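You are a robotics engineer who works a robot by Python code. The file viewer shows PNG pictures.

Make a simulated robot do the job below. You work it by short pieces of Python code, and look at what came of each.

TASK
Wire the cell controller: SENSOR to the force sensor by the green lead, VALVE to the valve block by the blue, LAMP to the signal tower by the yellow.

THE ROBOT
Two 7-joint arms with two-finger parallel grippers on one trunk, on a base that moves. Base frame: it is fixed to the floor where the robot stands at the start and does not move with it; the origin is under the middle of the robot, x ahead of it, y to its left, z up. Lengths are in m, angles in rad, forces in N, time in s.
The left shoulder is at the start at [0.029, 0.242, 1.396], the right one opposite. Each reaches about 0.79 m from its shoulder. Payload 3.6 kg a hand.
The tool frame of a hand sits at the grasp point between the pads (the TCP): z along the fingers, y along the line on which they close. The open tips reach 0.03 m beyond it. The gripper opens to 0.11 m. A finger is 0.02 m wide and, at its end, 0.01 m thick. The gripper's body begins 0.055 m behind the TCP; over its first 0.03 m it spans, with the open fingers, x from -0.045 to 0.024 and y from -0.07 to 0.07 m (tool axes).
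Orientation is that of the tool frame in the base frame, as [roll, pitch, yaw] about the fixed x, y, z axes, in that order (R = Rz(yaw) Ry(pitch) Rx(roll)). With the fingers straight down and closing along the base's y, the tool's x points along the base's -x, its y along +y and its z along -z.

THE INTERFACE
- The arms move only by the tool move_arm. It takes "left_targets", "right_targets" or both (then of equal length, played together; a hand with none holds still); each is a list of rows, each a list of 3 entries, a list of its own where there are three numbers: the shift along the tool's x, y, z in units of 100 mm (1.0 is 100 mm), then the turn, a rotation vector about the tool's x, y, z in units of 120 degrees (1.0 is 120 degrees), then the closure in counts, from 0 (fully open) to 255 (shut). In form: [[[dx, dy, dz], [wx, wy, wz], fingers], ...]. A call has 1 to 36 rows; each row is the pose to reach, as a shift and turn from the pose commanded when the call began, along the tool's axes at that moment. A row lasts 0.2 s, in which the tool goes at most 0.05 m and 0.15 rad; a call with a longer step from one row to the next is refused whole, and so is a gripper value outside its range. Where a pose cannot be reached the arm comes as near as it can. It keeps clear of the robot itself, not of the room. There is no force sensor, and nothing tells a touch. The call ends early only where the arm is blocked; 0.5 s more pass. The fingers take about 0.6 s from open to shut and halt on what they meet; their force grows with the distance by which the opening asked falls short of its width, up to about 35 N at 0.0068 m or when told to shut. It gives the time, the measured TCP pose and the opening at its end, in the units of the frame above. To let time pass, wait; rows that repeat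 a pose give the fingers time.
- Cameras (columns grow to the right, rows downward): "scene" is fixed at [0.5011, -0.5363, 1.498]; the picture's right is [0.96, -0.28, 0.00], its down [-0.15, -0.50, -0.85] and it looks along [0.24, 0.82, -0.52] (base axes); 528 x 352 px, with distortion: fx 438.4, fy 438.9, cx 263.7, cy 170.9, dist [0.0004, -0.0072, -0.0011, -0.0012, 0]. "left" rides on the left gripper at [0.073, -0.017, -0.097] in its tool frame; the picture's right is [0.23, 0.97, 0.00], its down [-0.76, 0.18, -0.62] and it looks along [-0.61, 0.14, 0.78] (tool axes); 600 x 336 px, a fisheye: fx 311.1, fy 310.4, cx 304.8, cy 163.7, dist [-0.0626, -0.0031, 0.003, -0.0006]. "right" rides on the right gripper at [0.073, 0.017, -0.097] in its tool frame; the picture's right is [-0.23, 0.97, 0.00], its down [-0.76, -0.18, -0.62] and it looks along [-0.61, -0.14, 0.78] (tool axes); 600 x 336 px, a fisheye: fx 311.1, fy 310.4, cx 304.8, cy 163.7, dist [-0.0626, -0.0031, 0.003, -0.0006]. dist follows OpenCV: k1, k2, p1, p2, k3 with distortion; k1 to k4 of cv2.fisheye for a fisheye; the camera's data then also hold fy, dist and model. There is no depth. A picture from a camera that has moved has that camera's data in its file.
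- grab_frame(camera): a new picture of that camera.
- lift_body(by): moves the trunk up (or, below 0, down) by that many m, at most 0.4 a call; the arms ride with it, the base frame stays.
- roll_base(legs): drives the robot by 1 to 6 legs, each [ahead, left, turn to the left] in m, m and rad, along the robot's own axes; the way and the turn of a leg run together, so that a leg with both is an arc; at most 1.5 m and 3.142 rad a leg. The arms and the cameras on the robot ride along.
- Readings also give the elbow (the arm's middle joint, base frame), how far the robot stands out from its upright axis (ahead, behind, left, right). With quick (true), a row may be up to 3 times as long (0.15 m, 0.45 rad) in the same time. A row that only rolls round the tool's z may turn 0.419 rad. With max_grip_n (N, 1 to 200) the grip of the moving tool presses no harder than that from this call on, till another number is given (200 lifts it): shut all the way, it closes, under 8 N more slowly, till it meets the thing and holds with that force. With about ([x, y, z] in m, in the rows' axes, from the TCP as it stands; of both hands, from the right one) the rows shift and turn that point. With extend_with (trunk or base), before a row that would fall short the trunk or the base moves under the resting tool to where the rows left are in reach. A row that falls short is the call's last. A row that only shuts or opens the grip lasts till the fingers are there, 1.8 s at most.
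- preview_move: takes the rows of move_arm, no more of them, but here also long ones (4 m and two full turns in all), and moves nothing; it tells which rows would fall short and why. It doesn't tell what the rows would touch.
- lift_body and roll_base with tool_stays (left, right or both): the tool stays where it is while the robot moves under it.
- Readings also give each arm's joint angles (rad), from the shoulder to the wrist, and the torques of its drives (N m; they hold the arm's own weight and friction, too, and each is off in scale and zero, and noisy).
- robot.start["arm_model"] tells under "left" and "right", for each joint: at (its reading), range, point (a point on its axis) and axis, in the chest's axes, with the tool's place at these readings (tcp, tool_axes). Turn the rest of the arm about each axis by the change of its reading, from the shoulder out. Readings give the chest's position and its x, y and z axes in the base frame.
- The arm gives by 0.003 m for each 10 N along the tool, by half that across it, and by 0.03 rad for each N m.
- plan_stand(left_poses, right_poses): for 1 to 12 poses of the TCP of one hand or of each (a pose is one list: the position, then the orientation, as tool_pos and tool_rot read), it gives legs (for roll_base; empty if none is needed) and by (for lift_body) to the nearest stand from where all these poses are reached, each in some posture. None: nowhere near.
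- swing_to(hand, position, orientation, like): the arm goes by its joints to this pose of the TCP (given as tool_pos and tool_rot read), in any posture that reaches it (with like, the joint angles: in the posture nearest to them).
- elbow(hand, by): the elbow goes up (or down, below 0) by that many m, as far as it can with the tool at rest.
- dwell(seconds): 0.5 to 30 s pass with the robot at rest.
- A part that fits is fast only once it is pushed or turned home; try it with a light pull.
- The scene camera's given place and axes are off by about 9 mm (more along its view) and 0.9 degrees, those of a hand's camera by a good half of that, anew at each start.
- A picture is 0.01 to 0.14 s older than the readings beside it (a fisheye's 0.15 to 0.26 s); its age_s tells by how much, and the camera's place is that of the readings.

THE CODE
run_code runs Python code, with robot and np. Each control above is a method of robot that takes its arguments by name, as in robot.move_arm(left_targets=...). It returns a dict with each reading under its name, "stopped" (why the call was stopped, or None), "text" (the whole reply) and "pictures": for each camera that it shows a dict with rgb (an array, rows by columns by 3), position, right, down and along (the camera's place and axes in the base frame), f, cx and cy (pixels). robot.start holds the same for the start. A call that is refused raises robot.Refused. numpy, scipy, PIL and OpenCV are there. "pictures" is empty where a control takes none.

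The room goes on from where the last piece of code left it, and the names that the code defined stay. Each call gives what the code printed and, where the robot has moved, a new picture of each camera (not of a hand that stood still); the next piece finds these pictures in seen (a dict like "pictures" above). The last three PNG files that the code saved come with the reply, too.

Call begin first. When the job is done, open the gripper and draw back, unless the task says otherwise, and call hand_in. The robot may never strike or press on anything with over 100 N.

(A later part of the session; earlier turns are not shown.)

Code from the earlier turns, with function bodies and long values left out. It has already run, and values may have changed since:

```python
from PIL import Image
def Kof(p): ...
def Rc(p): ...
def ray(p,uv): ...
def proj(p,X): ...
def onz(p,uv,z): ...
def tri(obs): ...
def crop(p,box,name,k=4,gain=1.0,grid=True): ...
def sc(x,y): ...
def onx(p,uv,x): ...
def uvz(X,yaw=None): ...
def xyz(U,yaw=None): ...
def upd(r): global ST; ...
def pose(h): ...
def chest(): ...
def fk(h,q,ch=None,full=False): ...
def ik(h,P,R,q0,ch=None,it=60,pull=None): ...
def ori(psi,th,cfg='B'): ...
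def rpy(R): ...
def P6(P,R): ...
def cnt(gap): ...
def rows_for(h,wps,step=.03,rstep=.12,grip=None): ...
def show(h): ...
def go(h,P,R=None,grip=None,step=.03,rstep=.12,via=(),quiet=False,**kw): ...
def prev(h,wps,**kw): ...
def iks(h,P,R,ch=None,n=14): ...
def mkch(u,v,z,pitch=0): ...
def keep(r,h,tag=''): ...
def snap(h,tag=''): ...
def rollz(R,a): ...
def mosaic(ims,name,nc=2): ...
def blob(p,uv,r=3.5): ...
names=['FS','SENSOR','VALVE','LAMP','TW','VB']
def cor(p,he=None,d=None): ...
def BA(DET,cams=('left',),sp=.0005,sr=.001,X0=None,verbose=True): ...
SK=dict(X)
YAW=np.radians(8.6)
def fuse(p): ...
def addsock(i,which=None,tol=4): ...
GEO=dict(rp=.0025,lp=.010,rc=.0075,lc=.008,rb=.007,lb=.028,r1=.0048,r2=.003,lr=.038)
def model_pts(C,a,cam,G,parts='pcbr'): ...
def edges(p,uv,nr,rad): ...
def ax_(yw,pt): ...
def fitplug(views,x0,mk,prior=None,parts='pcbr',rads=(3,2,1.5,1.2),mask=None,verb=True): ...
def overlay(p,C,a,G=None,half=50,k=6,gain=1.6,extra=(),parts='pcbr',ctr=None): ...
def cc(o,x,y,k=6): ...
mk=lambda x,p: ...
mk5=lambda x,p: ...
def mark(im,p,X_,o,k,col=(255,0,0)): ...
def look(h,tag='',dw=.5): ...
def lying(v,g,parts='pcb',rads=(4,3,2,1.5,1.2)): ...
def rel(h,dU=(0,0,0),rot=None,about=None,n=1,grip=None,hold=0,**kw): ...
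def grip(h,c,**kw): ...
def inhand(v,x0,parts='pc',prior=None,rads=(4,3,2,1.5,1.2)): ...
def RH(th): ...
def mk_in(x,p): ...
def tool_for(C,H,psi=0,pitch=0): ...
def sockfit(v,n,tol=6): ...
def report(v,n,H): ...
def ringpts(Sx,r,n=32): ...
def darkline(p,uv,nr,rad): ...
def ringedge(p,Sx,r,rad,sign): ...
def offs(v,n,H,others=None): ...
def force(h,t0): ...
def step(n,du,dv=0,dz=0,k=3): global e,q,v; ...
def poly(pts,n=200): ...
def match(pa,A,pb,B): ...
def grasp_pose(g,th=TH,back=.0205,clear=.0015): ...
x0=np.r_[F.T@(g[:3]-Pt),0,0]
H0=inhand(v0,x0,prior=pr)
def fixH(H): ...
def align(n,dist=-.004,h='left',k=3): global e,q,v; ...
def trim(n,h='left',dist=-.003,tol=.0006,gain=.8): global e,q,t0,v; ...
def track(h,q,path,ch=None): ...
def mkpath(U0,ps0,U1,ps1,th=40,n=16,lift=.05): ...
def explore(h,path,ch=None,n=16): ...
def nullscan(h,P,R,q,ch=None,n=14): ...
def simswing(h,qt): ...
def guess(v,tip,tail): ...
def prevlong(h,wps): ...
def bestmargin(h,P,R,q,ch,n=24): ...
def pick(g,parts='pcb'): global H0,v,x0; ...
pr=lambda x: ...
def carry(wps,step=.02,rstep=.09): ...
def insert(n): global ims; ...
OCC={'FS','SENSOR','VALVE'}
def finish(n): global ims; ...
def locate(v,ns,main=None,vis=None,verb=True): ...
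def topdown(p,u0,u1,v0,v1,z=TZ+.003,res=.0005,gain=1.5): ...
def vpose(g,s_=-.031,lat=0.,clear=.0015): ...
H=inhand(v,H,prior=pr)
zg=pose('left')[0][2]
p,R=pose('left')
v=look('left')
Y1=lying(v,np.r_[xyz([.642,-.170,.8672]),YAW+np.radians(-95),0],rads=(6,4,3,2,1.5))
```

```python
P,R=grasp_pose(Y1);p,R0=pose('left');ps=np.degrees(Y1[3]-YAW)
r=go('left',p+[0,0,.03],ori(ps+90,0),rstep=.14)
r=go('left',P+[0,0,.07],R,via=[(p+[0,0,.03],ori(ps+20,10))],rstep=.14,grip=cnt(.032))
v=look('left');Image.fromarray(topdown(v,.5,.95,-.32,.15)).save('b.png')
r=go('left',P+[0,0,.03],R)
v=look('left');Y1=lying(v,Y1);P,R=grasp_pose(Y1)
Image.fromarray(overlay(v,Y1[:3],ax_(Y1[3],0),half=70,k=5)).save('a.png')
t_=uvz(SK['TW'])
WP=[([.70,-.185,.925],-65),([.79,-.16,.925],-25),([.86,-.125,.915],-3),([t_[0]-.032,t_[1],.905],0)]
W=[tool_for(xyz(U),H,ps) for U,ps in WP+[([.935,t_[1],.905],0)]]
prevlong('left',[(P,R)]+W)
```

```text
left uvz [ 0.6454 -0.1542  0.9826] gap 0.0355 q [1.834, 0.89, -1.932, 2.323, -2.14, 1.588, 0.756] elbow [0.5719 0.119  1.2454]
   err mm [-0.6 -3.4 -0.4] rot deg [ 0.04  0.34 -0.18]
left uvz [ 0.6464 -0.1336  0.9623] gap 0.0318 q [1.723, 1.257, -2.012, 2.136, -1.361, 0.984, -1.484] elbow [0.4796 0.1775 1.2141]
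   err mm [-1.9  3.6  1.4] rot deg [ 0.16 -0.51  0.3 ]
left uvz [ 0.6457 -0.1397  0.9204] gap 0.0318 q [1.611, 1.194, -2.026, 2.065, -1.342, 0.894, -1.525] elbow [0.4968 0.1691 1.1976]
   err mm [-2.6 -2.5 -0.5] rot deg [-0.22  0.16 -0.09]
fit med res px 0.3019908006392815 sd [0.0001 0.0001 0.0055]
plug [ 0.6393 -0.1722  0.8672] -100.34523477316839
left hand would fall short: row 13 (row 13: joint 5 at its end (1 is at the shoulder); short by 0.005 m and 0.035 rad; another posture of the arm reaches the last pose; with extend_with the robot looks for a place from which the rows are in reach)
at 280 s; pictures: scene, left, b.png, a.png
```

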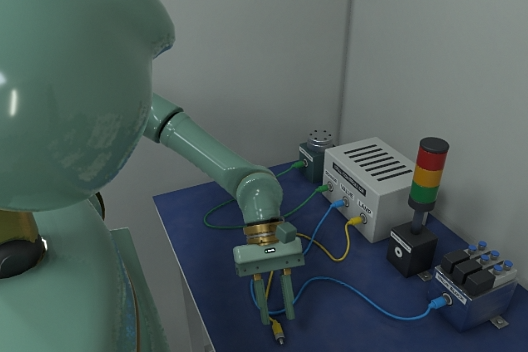

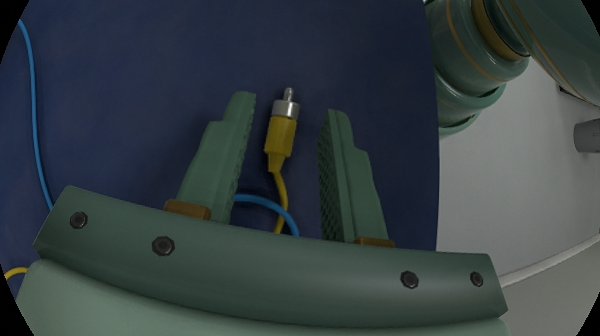

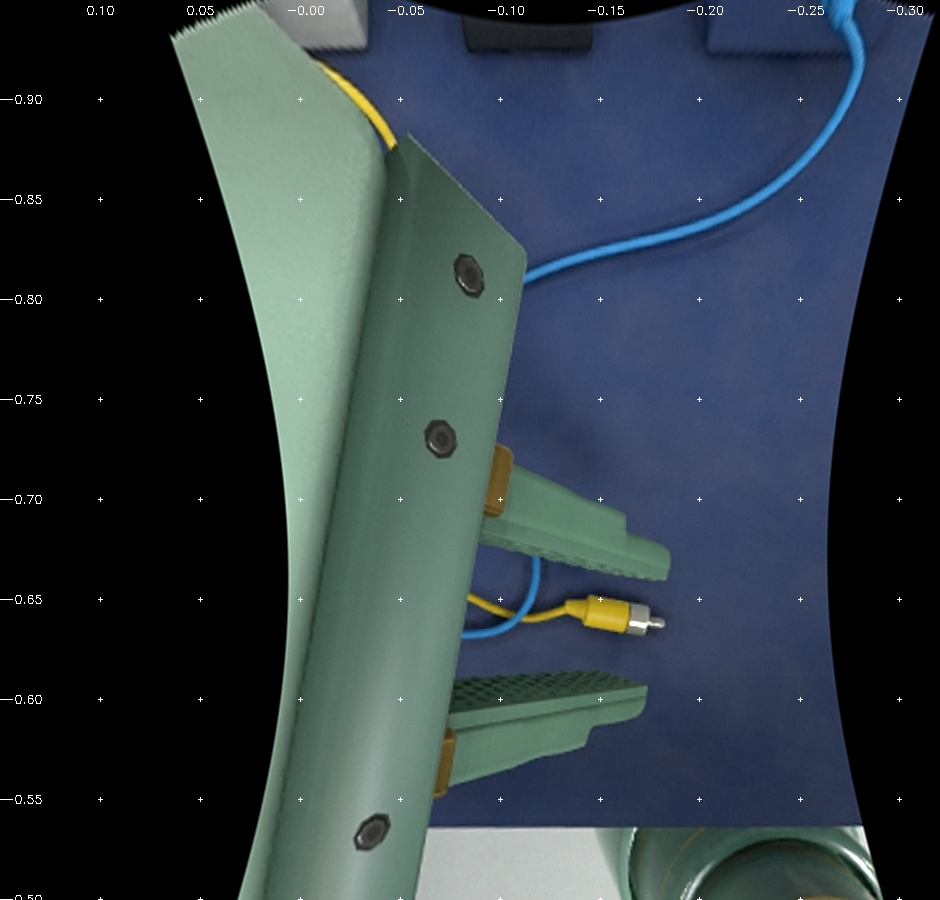

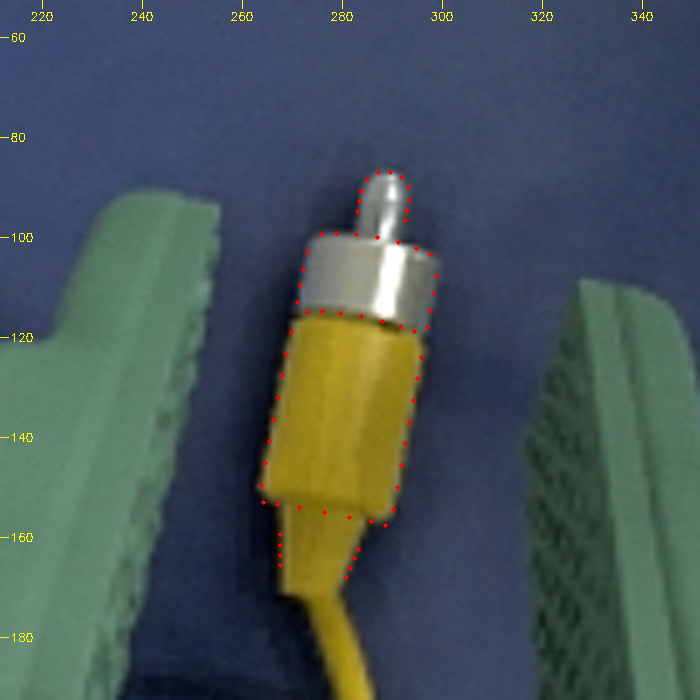

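```python
Y1=pick(Y1)
H=H0.copy();c=uvz(Y1[:3])
r=carry([([c[0],c[1],.905],-100),([.70,-.185,.925],-65),([.77,-.17,.925],-38)],step=.012,rstep=.07)
r=upd(robot.elbow(hand='left',by=.10))
v=look('left');show('left')
crop(snap('scene'),(190,150,440,350),'b.png',4,1.4);
W=[tool_for(xyz(U),H,ps) for U,ps in WP[2:]+[([.935,t_[1],.905],0)]]
prevlong('left',W)
```

```text
left uvz [ 0.6485 -0.1386  0.8933] gap 0.0318 q [1.536, 1.15, -2.025, 2.004, -1.325, 0.836, -1.562] elbow [0.5041 0.1631 1.184 ]
   err mm [ 2.1  1.1 -2.6] rot deg [-0.22  0.21 -0.04]
fit med res px 0.19931732922286266 sd [0.0001 0.0001 0.0049]
plug [ 0.6396 -0.1704  0.8672] -100.42533898118917
to go [-3.0644  0.1734 -2.1174]
left over [ 0.2951  0.6814 -0.167 ]
gap 0.0133
left uvz [ 0.6456 -0.138   0.8913] gap 0.0133 q [1.531, 1.164, -2.028, 2.019, -1.335, 0.822, -1.557] elbow [0.4979 0.1652 1.1851]
[ 0.0329 -0.0002 -0.0242  0.     -0.0048] [0.0048 0.005  1.    ]
fit med res px 0.17138300306579335 sd [0.0001 0.0001 0.0005 0.0117 0.0045]
[ 0.0329 -0.0007 -0.0244  0.0295 -0.0061]
left uvz [ 0.7442 -0.1499  0.9507] gap 0.0132 q [1.517, 1.134, -1.857, 2.217, -2.553, 0.777, 0.499] elbow [0.507  0.1614 1.1902]
   err mm [-0.8 -1.5  1.5] rot deg [ 0.15  0.32 -0.04]
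left uvz [ 0.7452 -0.1505  0.9509] gap 0.0132 q [2.066, 0.927, -2.538, 2.218, -2.815, 0.515, 1.136] elbow [0.5498 0.1294 1.2791]
left hand would fall short: row 5 (row 5: joint 5 at its end (1 is at the shoulder); short by 0.013 m and 0.087 rad; another posture of the arm reaches the last pose; with extend_with the robot looks for a place from which the rows are in reach)
at 290 s; pictures: scene, left, a.png, b.png
```

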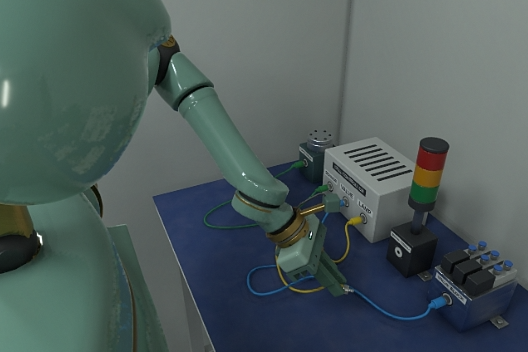

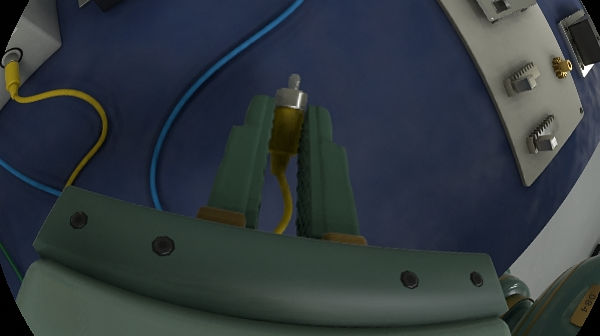

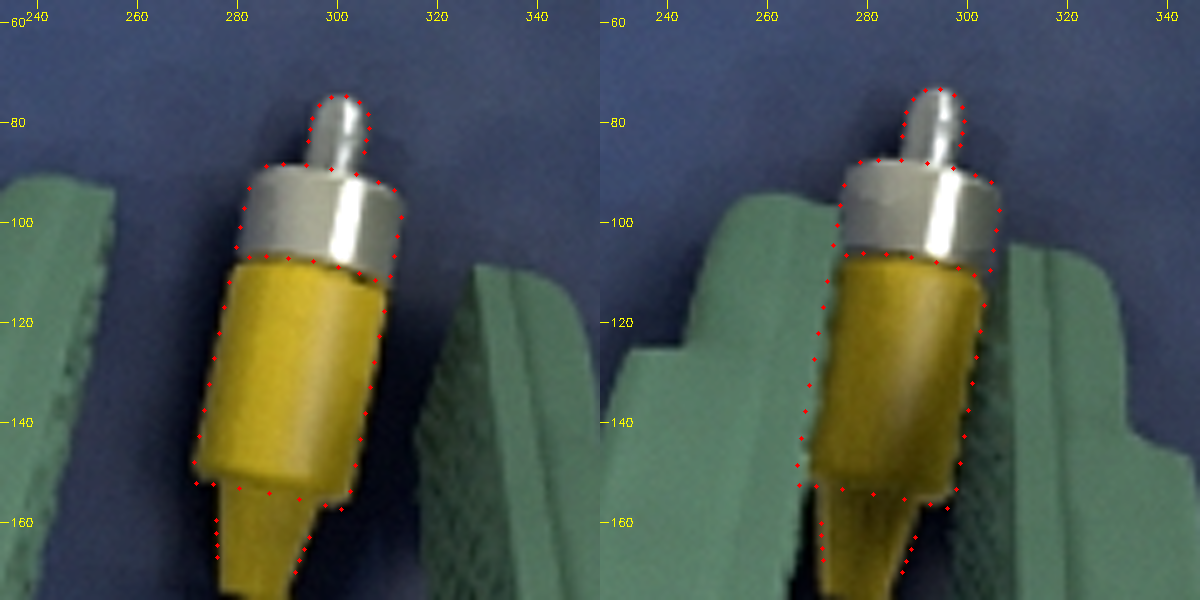

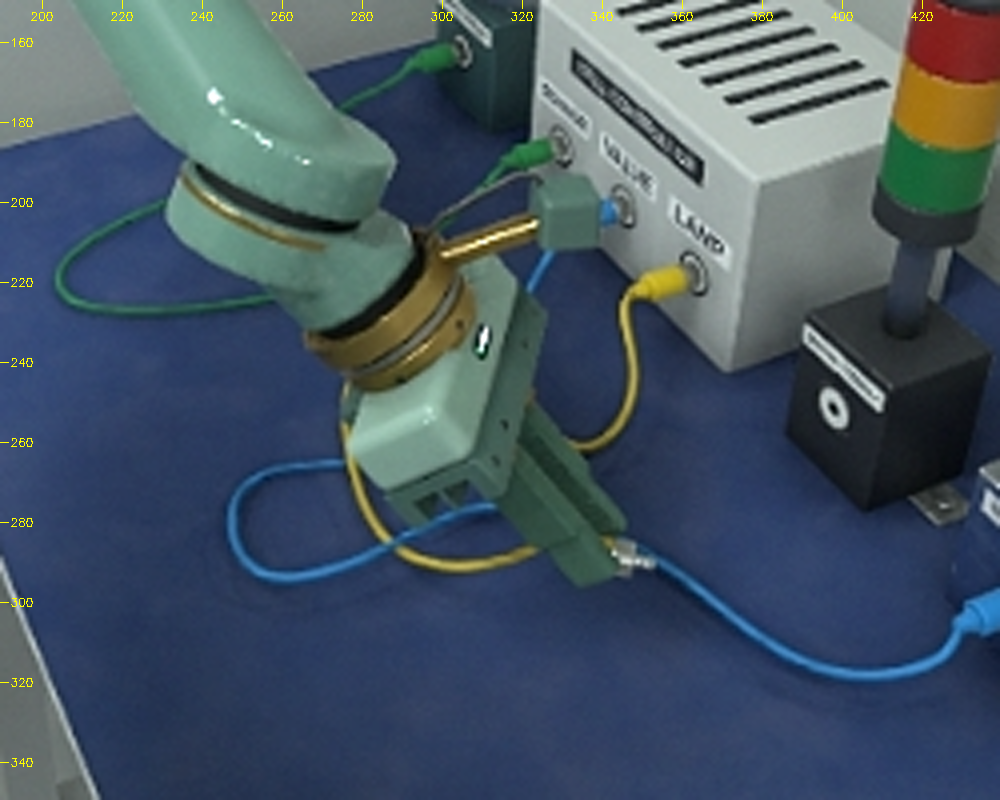

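```python
H[3]=.005;cp,cR=chest();print(uvz(cp))
for dU in[(0,0,0),(-.04,0,0),(-.04,0,-.04),(-.04,-.06,0),(-.04,-.1,-.03),(-.07,0,-.03)]:
    ch=(cp+xyz(dU),cR);print(dU)
    for uu in(.88,.928):
        Pe,Re=tool_for(xyz([uu,t_[1],.905]),H);m,q_=bestmargin('left',Pe,Re,[1.7,.7,-2.1,1.7,-2.7,.9,1.2],ch)
        print('   ',uu,round(m,2),q_,None if q_ is None else uvz(fk('left',q_,ch,True)[2][3]).round(3))
```

```text
[ 0.3453 -0.3551  1.2261]
(0, 0, 0)
    0.88 0.03 [ 1.91  0.69 -2.39  1.91 -2.83  0.94  1.56] [0.608 0.075 1.26 ]
    0.928 0.19 [ 1.88  0.62 -2.37  1.71 -2.68  0.81  1.49] [0.622 0.056 1.255]
(-0.04, 0, 0)
    0.88 0.16 [ 1.89  0.63 -2.37  1.75 -2.7   0.83  1.5 ] [0.58  0.059 1.257]
    0.928 0.32 [ 1.75  0.61 -2.18  1.52 -2.54  0.8   1.23] [0.587 0.051 1.225]
(-0.04, 0, -0.04)
    0.88 0.25 [ 1.94  0.7  -2.29  1.8  -2.61  0.91  1.34] [0.566 0.076 1.229]
    0.928 0.38 [ 1.85  0.63 -2.18  1.58 -2.46  0.84  1.16] [0.582 0.056 1.211]
(-0.04, -0.06, 0)
    0.88 0.2 [ 1.79  0.84 -2.22  1.73 -2.66  0.79  1.25] [0.542 0.048 1.23 ]
    0.928 0.38 [ 1.71  0.75 -2.11  1.5  -2.48  0.73  1.06] [0.562 0.026 1.215]
(-0.04, -0.1, -0.03)
    0.88 0.34 [ 1.83  0.97 -2.16  1.74 -2.52  0.78  1.02] [0.512 0.034 1.206]
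    0.928 0.51 [ 1.74  0.86 -2.05  1.51 -2.35  0.74  0.85] [0.54  0.01  1.193]
(-0.07, 0, -0.03)
    0.88 0.31 [ 1.84  0.67 -2.19  1.65 -2.55  0.88  1.22] [0.546 0.067 1.217]
    0.928 0.48 [ 1.75  0.58 -2.09  1.4  -2.39  0.82  1.02] [0.563 0.042 1.197]
at 290 s; pictures: none, as the robot has not moved
```

```python
r=upd(robot.elbow(hand='left',by=-.06));show('left')
r=upd(robot.roll_base(legs=[[-.06,-.05,0]],tool_stays='left'));show('left')
r=upd(robot.lift_body(by=-.03,tool_stays='both'));show('left');show('right')
v=look('left')
W=[tool_for(xyz(U),H,ps) for U,ps in WP[2:]+[([.935,t_[1],.905],0)]]
prevlong('left',W)
```

```text
left uvz [ 0.7444 -0.1507  0.9504] gap 0.0132 q [1.775, 1.094, -2.142, 2.229, -2.585, 0.684, 0.668] elbow [0.5203 0.1569 1.2186]
left uvz [ 0.7445 -0.1486  0.9485] gap 0.0132 q [1.883, 1.072, -2.241, 1.967, -2.096, 0.464, 0.293] elbow [0.4659 0.104  1.2329]
left uvz [ 0.7443 -0.1487  0.9488] gap 0.0132 q [1.993, 1.117, -2.243, 2.035, -2.047, 0.539, 0.234] elbow [0.458  0.1121 1.2198]
right uvz [ 0.604  -0.7774  1.1   ] gap 0.1101 q [1.518, 1.435, -1.005, 2.18, -2.3, 2.424, -0.161] elbow [ 0.3906 -0.9509  1.1953]
every row is in reach
at 295 s; pictures: scene, right
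```

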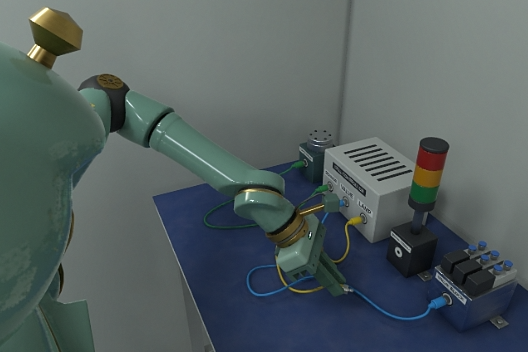

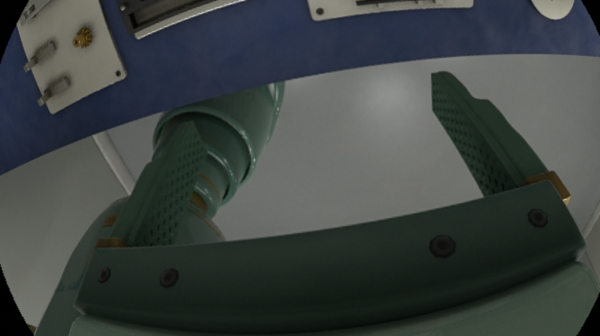

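```python
r=carry(WP[2:],step=.012,rstep=.07)
v=look('left');x0[4]=0;x0[2]=-.0241;H=inhand(v,H,prior=pr);print(H);H=fixH(H)
e,q=offs(v,'TW',H)
align('TW',-.008)
ok=trim('TW',gain=.6);print(ok);show('left')
Image.fromarray(overlay(q,*mk_in(H,q),half=60,k=6,extra=[SK['TW']],ctr=(295,80))).save('a.png')
crop(snap('scene'),(230,130,480,350),'b.png',4,1.4);
```

```text
left uvz [ 0.8597 -0.1156  0.9298] gap 0.0132 q [1.724, 0.852, -1.965, 1.672, -2.55, 0.92, 0.962] elbow [0.5315 0.0607 1.1848]
   err mm [-1.  -1.5  0.6] rot deg [-0.25  0.32 -0.23]
fit med res px 0.18061298894592512 sd [0.0001 0.0001 0.0004 0.0104 0.0039]
[ 0.0329 -0.001  -0.0241  0.0104 -0.0004]
locate ['TW'] d mm [-0.64 -0.56  1.01] inl 195 res 0.09
tip - socket mm [-24.46  -2.12   2.26] axis [ 1.     -0.0037  0.002 ]
locate ['TW'] d mm [-0.8  -0.49  0.83] inl 173 res 0.11
tip - socket mm [-7.2   1.71  0.23] axis [1.     0.0047 0.0059]
locate ['TW'] d mm [-0.55  0.16  0.93] inl 157 res 0.12
tip - socket mm [-4.07 -0.53 -0.35] axis [1.     0.0047 0.0064]
True
left uvz [ 0.8787 -0.1146  0.9272] gap 0.0132 q [1.707, 0.803, -1.95, 1.571, -2.494, 0.887, 0.922] elbow [0.5386 0.0477 1.1813]
at 302 s; pictures: scene, left, a.png, b.png
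```

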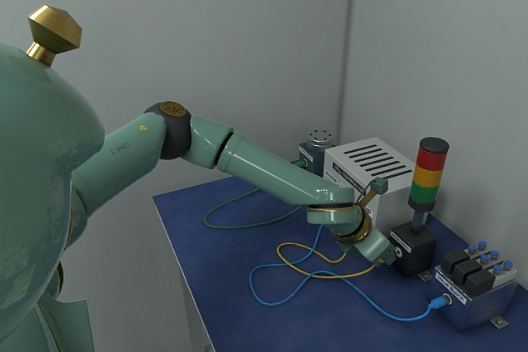

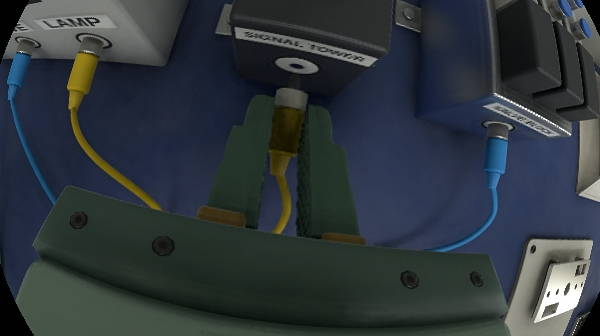

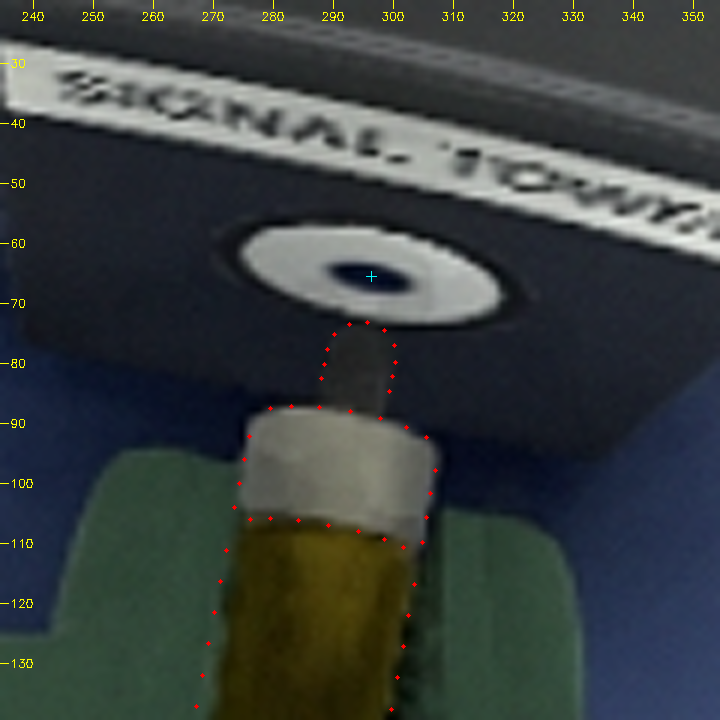

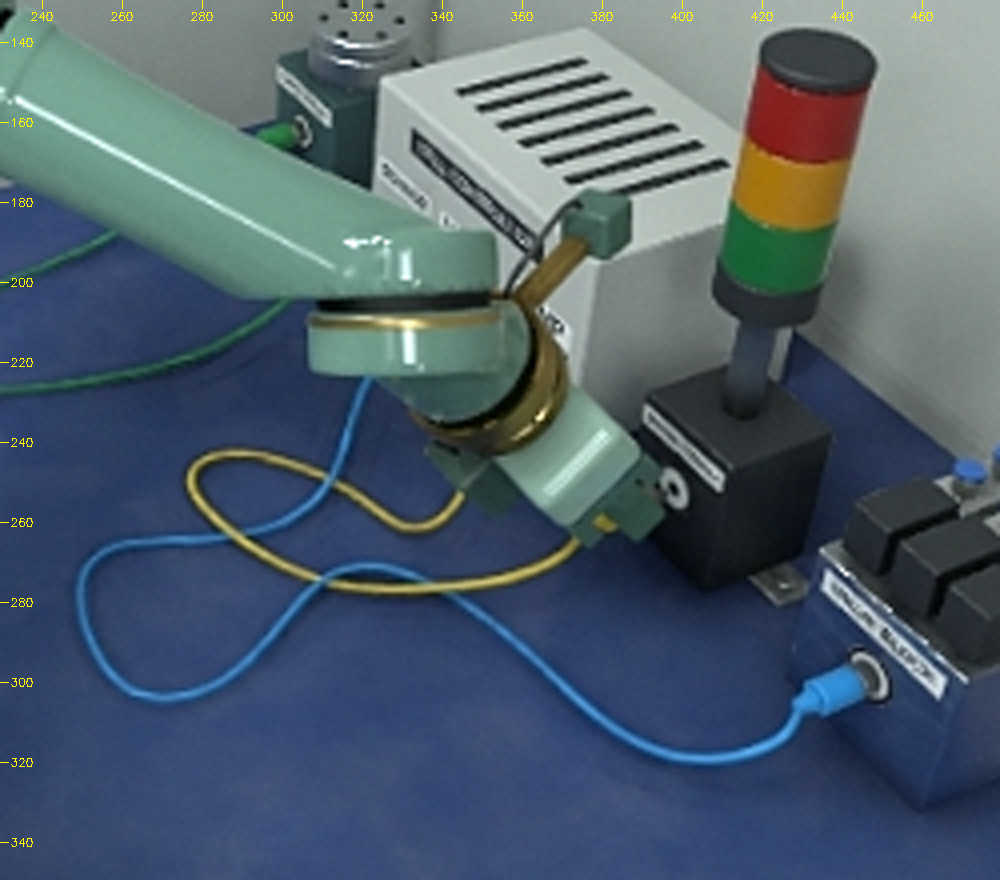

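```python
OCC.add('TW')
insert('TW');show('left')
```

```text
locate [] d mm [-0.57 -0.59  0.76] inl 136 res 0.12
tip - socket mm [3.25 0.11 0.28] axis [ 1.      0.0067 -0.0041]
force (array([ 4.4, -1.3,  1.6]), array([ 2.29, -1.1 ,  1.27, -0.51, -0.68, -0.43, -0.02])) gap 0.0132
locate [] d mm [-0.26 -0.49  0.7 ] inl 130 res 0.11
tip - socket mm [5.39 0.08 0.36] axis [ 1.      0.006  -0.0057]
force (array([10. , -1. , -1.1]), array([ 2.24, -1.24,  1.21, -1.61, -1.19, -0.62, -0.02])) gap 0.0132
locate [] d mm [-0.33 -0.41  1.29] inl 122 res 0.13
tip - socket mm [9.09 0.1  0.33] axis [ 0.9999  0.0077 -0.0092]
force (array([10. , -2.5,  1.3]), array([ 3.66, -2.18,  2.35, -1.21, -1.29, -0.77, -0.02])) gap 0.0132
locate [] d mm [ 0.3  -0.15  0.43] inl 121 res 0.11
tip - socket mm [9.57 0.09 0.32] axis [ 0.9999  0.0042 -0.0119]
force (array([11.4,  0.6,  4.3]), array([ 5.83, -0.41,  3.04, -2.68, -2.24, -0.9 , -0.01])) gap 0.0132
left uvz [ 0.8926 -0.1137  0.9291] gap 0.0132 q [1.731, 0.757, -1.977, 1.487, -2.395, 0.85, 0.871] elbow [0.5523 0.0403 1.1828]
at 308 s; pictures: scene, left, a.png
```

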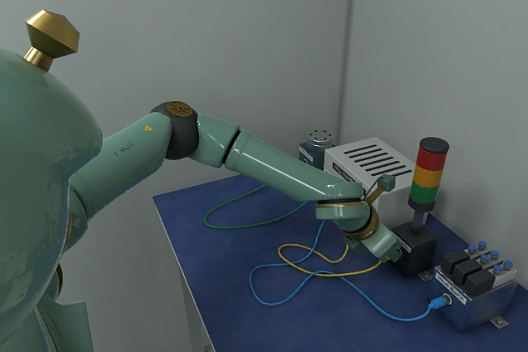

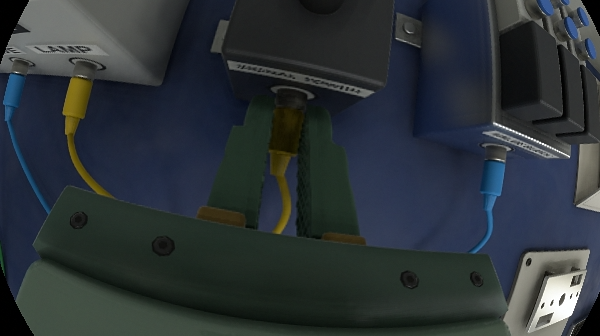

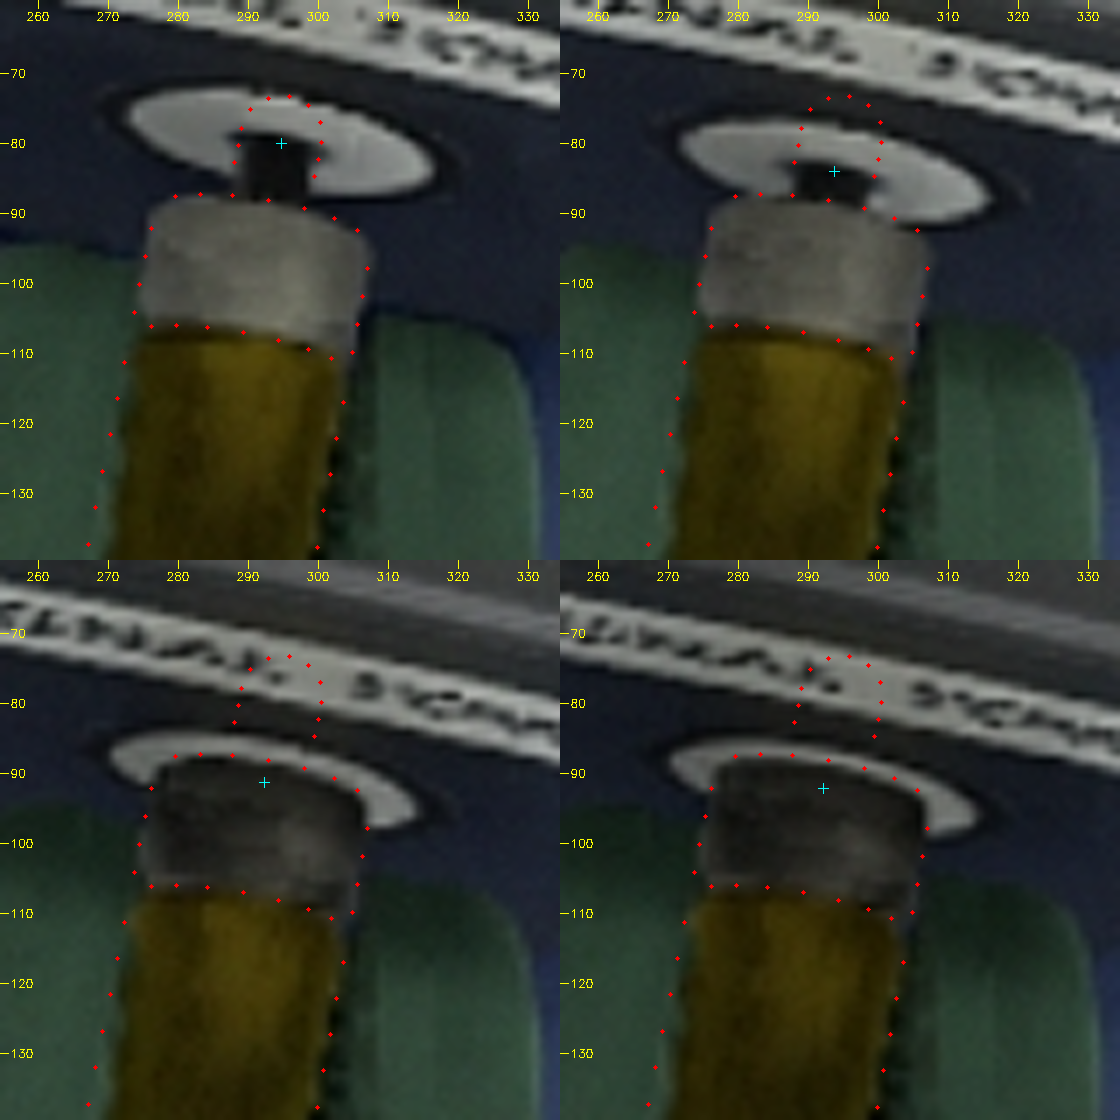

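```python
step('TW',.002);rel('left',[-.002,0,0])
finish('TW')
show('left')
```

```text
locate [] d mm [ 0.38 -0.15  0.45] inl 120 res 0.12
tip - socket mm [9.61 0.08 0.29] axis [ 0.9999  0.0054 -0.0142]
force (array([16. ,  0. ,  3.1]), array([ 6.31, -0.99,  3.54, -3.29, -2.76, -1.24, -0.01])) gap 0.0132
locate [] d mm [ 0.05 -0.77  0.42] inl 124 res 0.11
tip - socket mm [9.61 0.08 0.25] axis [ 1.      0.0058 -0.0016]
force (array([ 5.6, -1.7, -2.2]), array([ 0.43, -1.48,  0.1 , -0.47, -0.2 , -0.21, -0.01])) gap 0.0132
locate [] d mm [-0.16 -0.59  0.33] inl 132 res 0.11
tip - socket mm [9.56 0.06 0.31] axis [1.     0.0038 0.0039]
force (array([-1.7, -0.5, -0.8]), array([-0.68, -0.35, -0.88,  0.48,  0.57,  0.24, -0.01])) gap 0.0132
gap 0.0314
left uvz [ 0.8733 -0.1123  0.9775] gap 0.0314 q [1.838, 0.852, -1.963, 1.66, -2.414, 0.97, 0.845] elbow [0.5301 0.0602 1.2094]
at 315 s; pictures: scene, left, a.png
```

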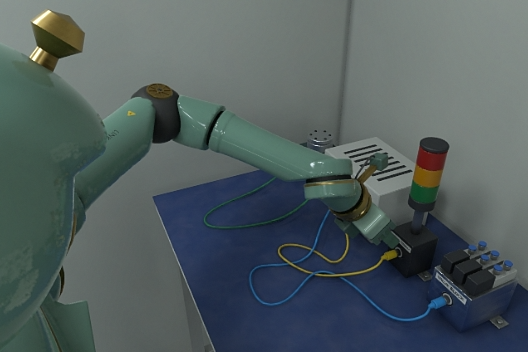

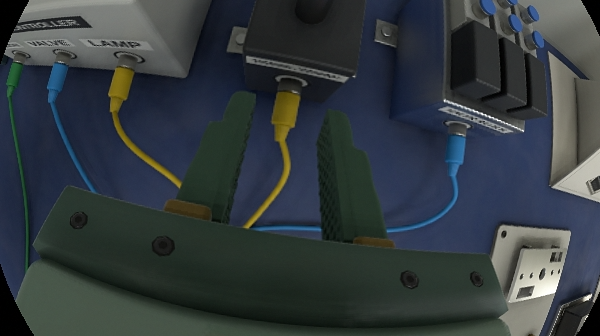

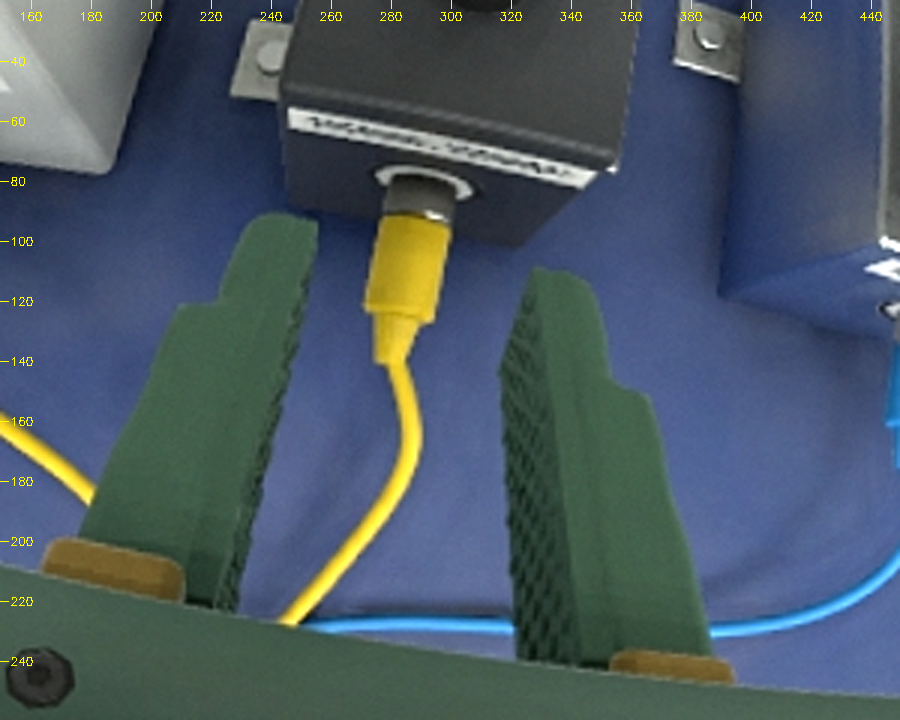

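```python
rel('left',[-.01,0,.01],grip=0,n=3)
def seat(v,n):
    q=locate(v,names,n,verb=False)
    x=fitplug([q],[0.,0.],lambda x,p:(SK[n]+xyz([x[0],x[1],0]),xyz([1,0,0]),GEO),parts='b',rads=(2,1.5,1.2),verb=False)
    print(n,'collar offset along axis, sideways (mm)',(x*1000).round(2))
    return overlay(q,SK[n],xyz([1,0,0]),half=40,k=6,parts='cb')
ims=[]
for vv,ps,ns in[(-.19,-8,['VB','TW']),(.035,0,['LAMP','VALVE']),(.10,12,['SENSOR','FS'])]:
    Pq,Rq=xyz([.865,vv,.985]),ori(ps,40)
    tx=robot.preview_move(left_targets=rows_for('left',[(Pq,Rq)]))['text'];print(tx)
    if 'every row' not in tx: continue
    r=go('left',Pq,Rq);v=look('left')
    for n in ns: ims.append(seat(v,n))
mosaic(ims,'a.png',3)
```

```text
every row is in reach
left uvz [ 0.8657 -0.1915  0.9818] gap 0.1093 q [1.838, 0.721, -1.946, 1.702, -2.44, 1.004, 0.864] elbow [0.5543 0.0261 1.2138]
   err mm [ 0.7 -1.5 -3.2] rot deg [ 0.42 -0.05  0.15]
VB collar offset along axis, sideways (mm) [0.42 0.04]
TW collar offset along axis, sideways (mm) [-0.76 -1.59]
every row is in reach
left uvz [0.8633 0.0357 0.9863] gap 0.1093 q [1.881, 1.101, -1.988, 1.501, -2.032, 0.777, 0.36] elbow [0.4683 0.1065 1.2031]
   err mm [-1.7  0.7  1.3] rot deg [-0.34 -0.28 -0.04]
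LAMP collar offset along axis, sideways (mm) [-0.64  0.13]
VALVE collar offset along axis, sideways (mm) [ 0.28 -0.03]
every row is in reach
left uvz [0.8646 0.1011 0.9848] gap 0.1093 q [1.874, 1.112, -2.007, 1.381, -2.079, 0.803, 0.464] elbow [0.4641 0.1114 1.2049]
   err mm [-0.4  1.1 -0.2] rot deg [ 0.05 -0.09 -0.02]
SENSOR collar offset along axis, sideways (mm) [-0.64  0.04]
FS collar offset along axis, sideways (mm) [0.2 0.3]
at 321 s; pictures: scene, left, a.png
```

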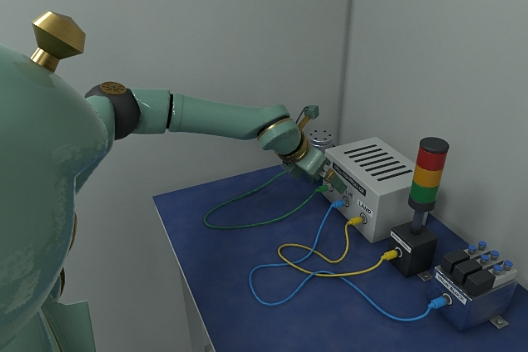

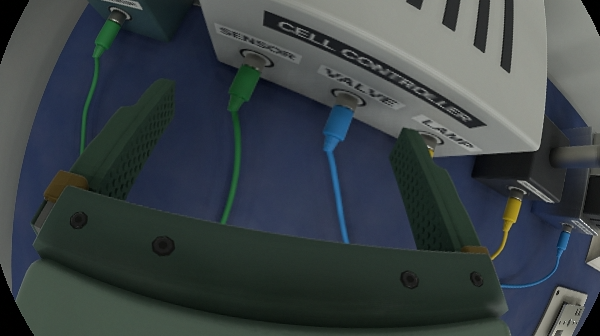

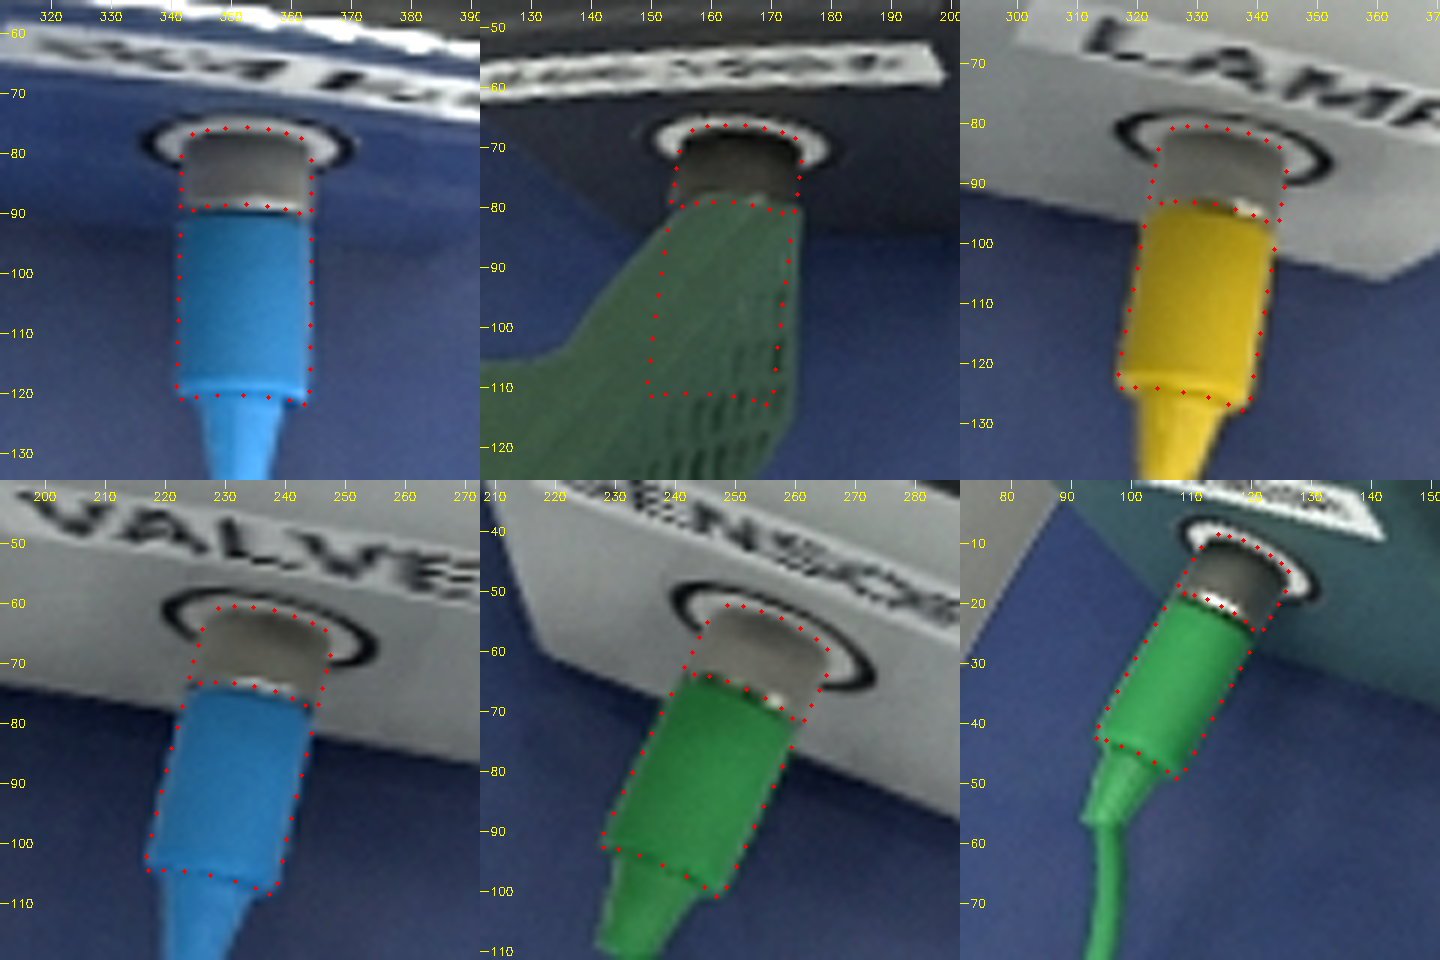

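```python
wps=[(xyz([.80,.08,1.06]),ori(-10,35)),(xyz([.66,.06,1.10]),ori(-50,20))]
prevlong('left',wps)
r=go('left',*wps[-1],via=wps[:-1],grip=0)
upd(robot.dwell(seconds=3));show('left');show('right')
crop(snap('scene'),(140,110,528,352),'a.png',4,1.3,grid=False);
```

```text
every row is in reach
left uvz [0.6594 0.0631 1.0993] gap 0.1093 q [2.267, 1.539, -1.855, 1.787, -1.888, 1.868, -1.206] elbow [0.3397 0.1498 1.202 ]
   err mm [-0.6  3.1 -0.7] rot deg [ 0.12 -0.4   0.05]
left uvz [0.6599 0.0631 1.0989] gap 0.1093 q [2.265, 1.536, -1.855, 1.784, -1.887, 1.869, -1.208] elbow [0.3414 0.1483 1.201 ]
right uvz [ 0.6033 -0.7774  1.1002] gap 0.1101 q [1.491, 1.431, -0.967, 2.178, -2.314, 2.445, -0.175] elbow [ 0.3939 -0.9489  1.1907]
at 327 s; pictures: scene, left, a.png
```

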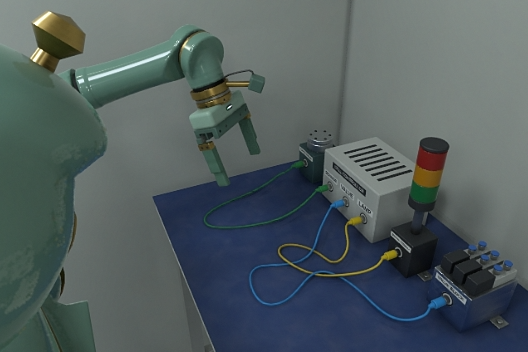

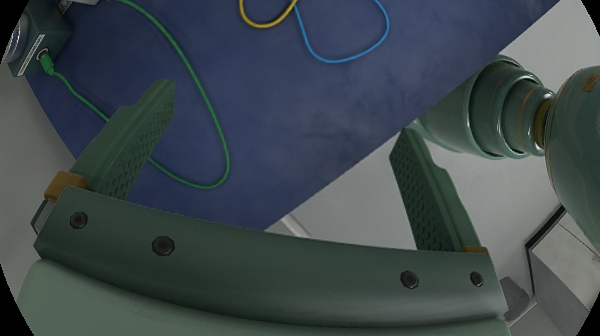

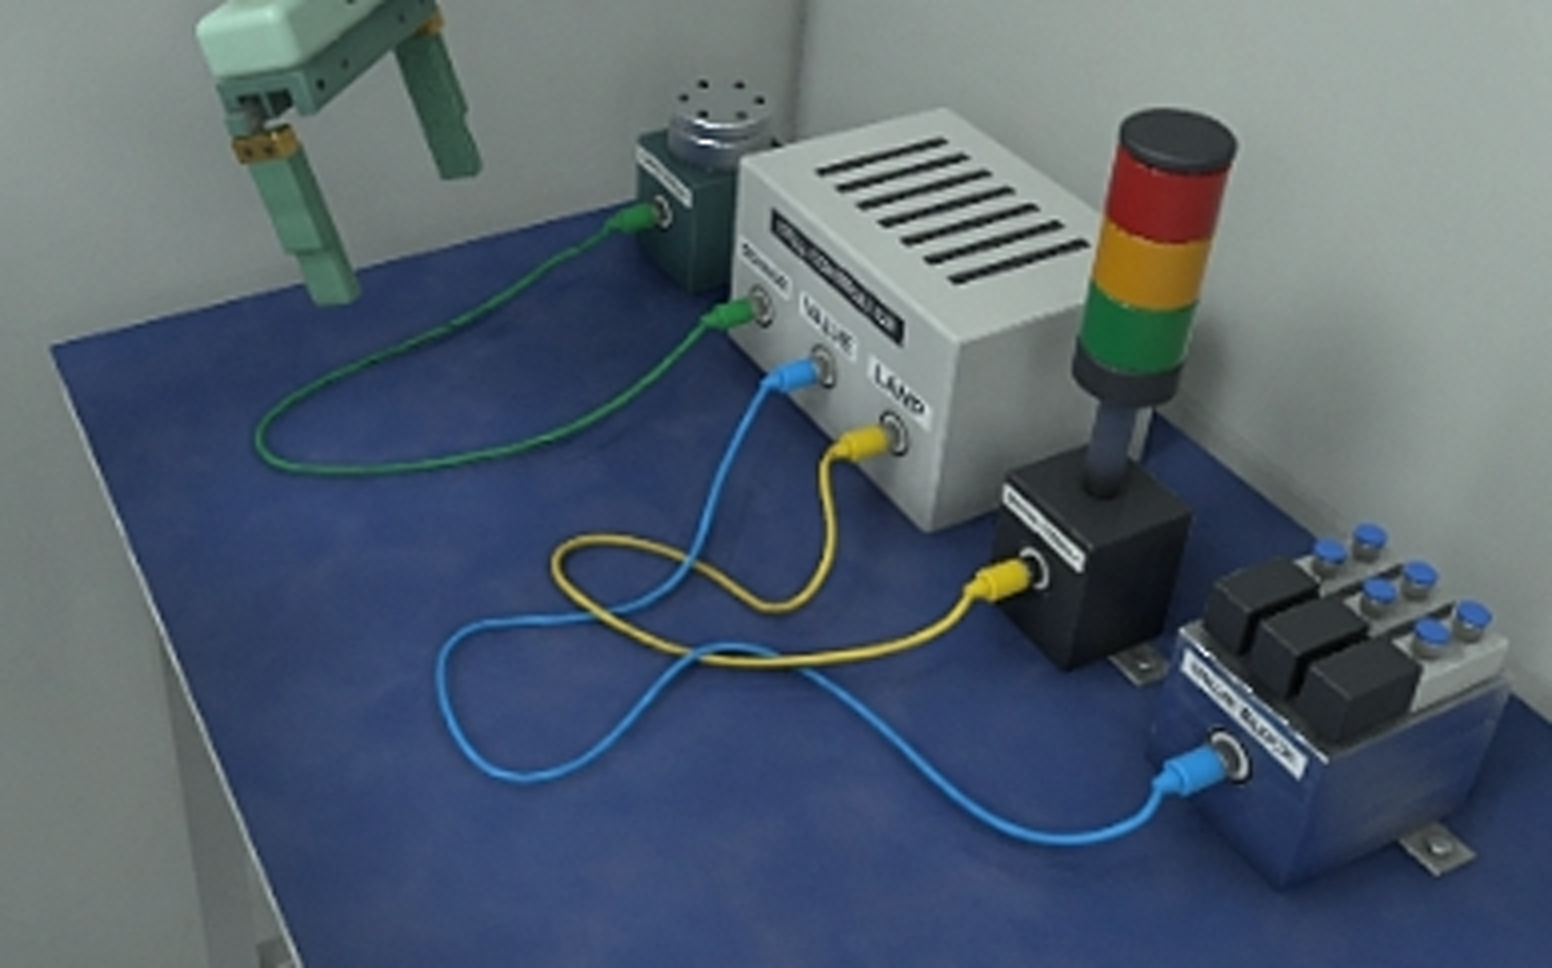

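Request:
hand_in()

```text
Handed in.
```

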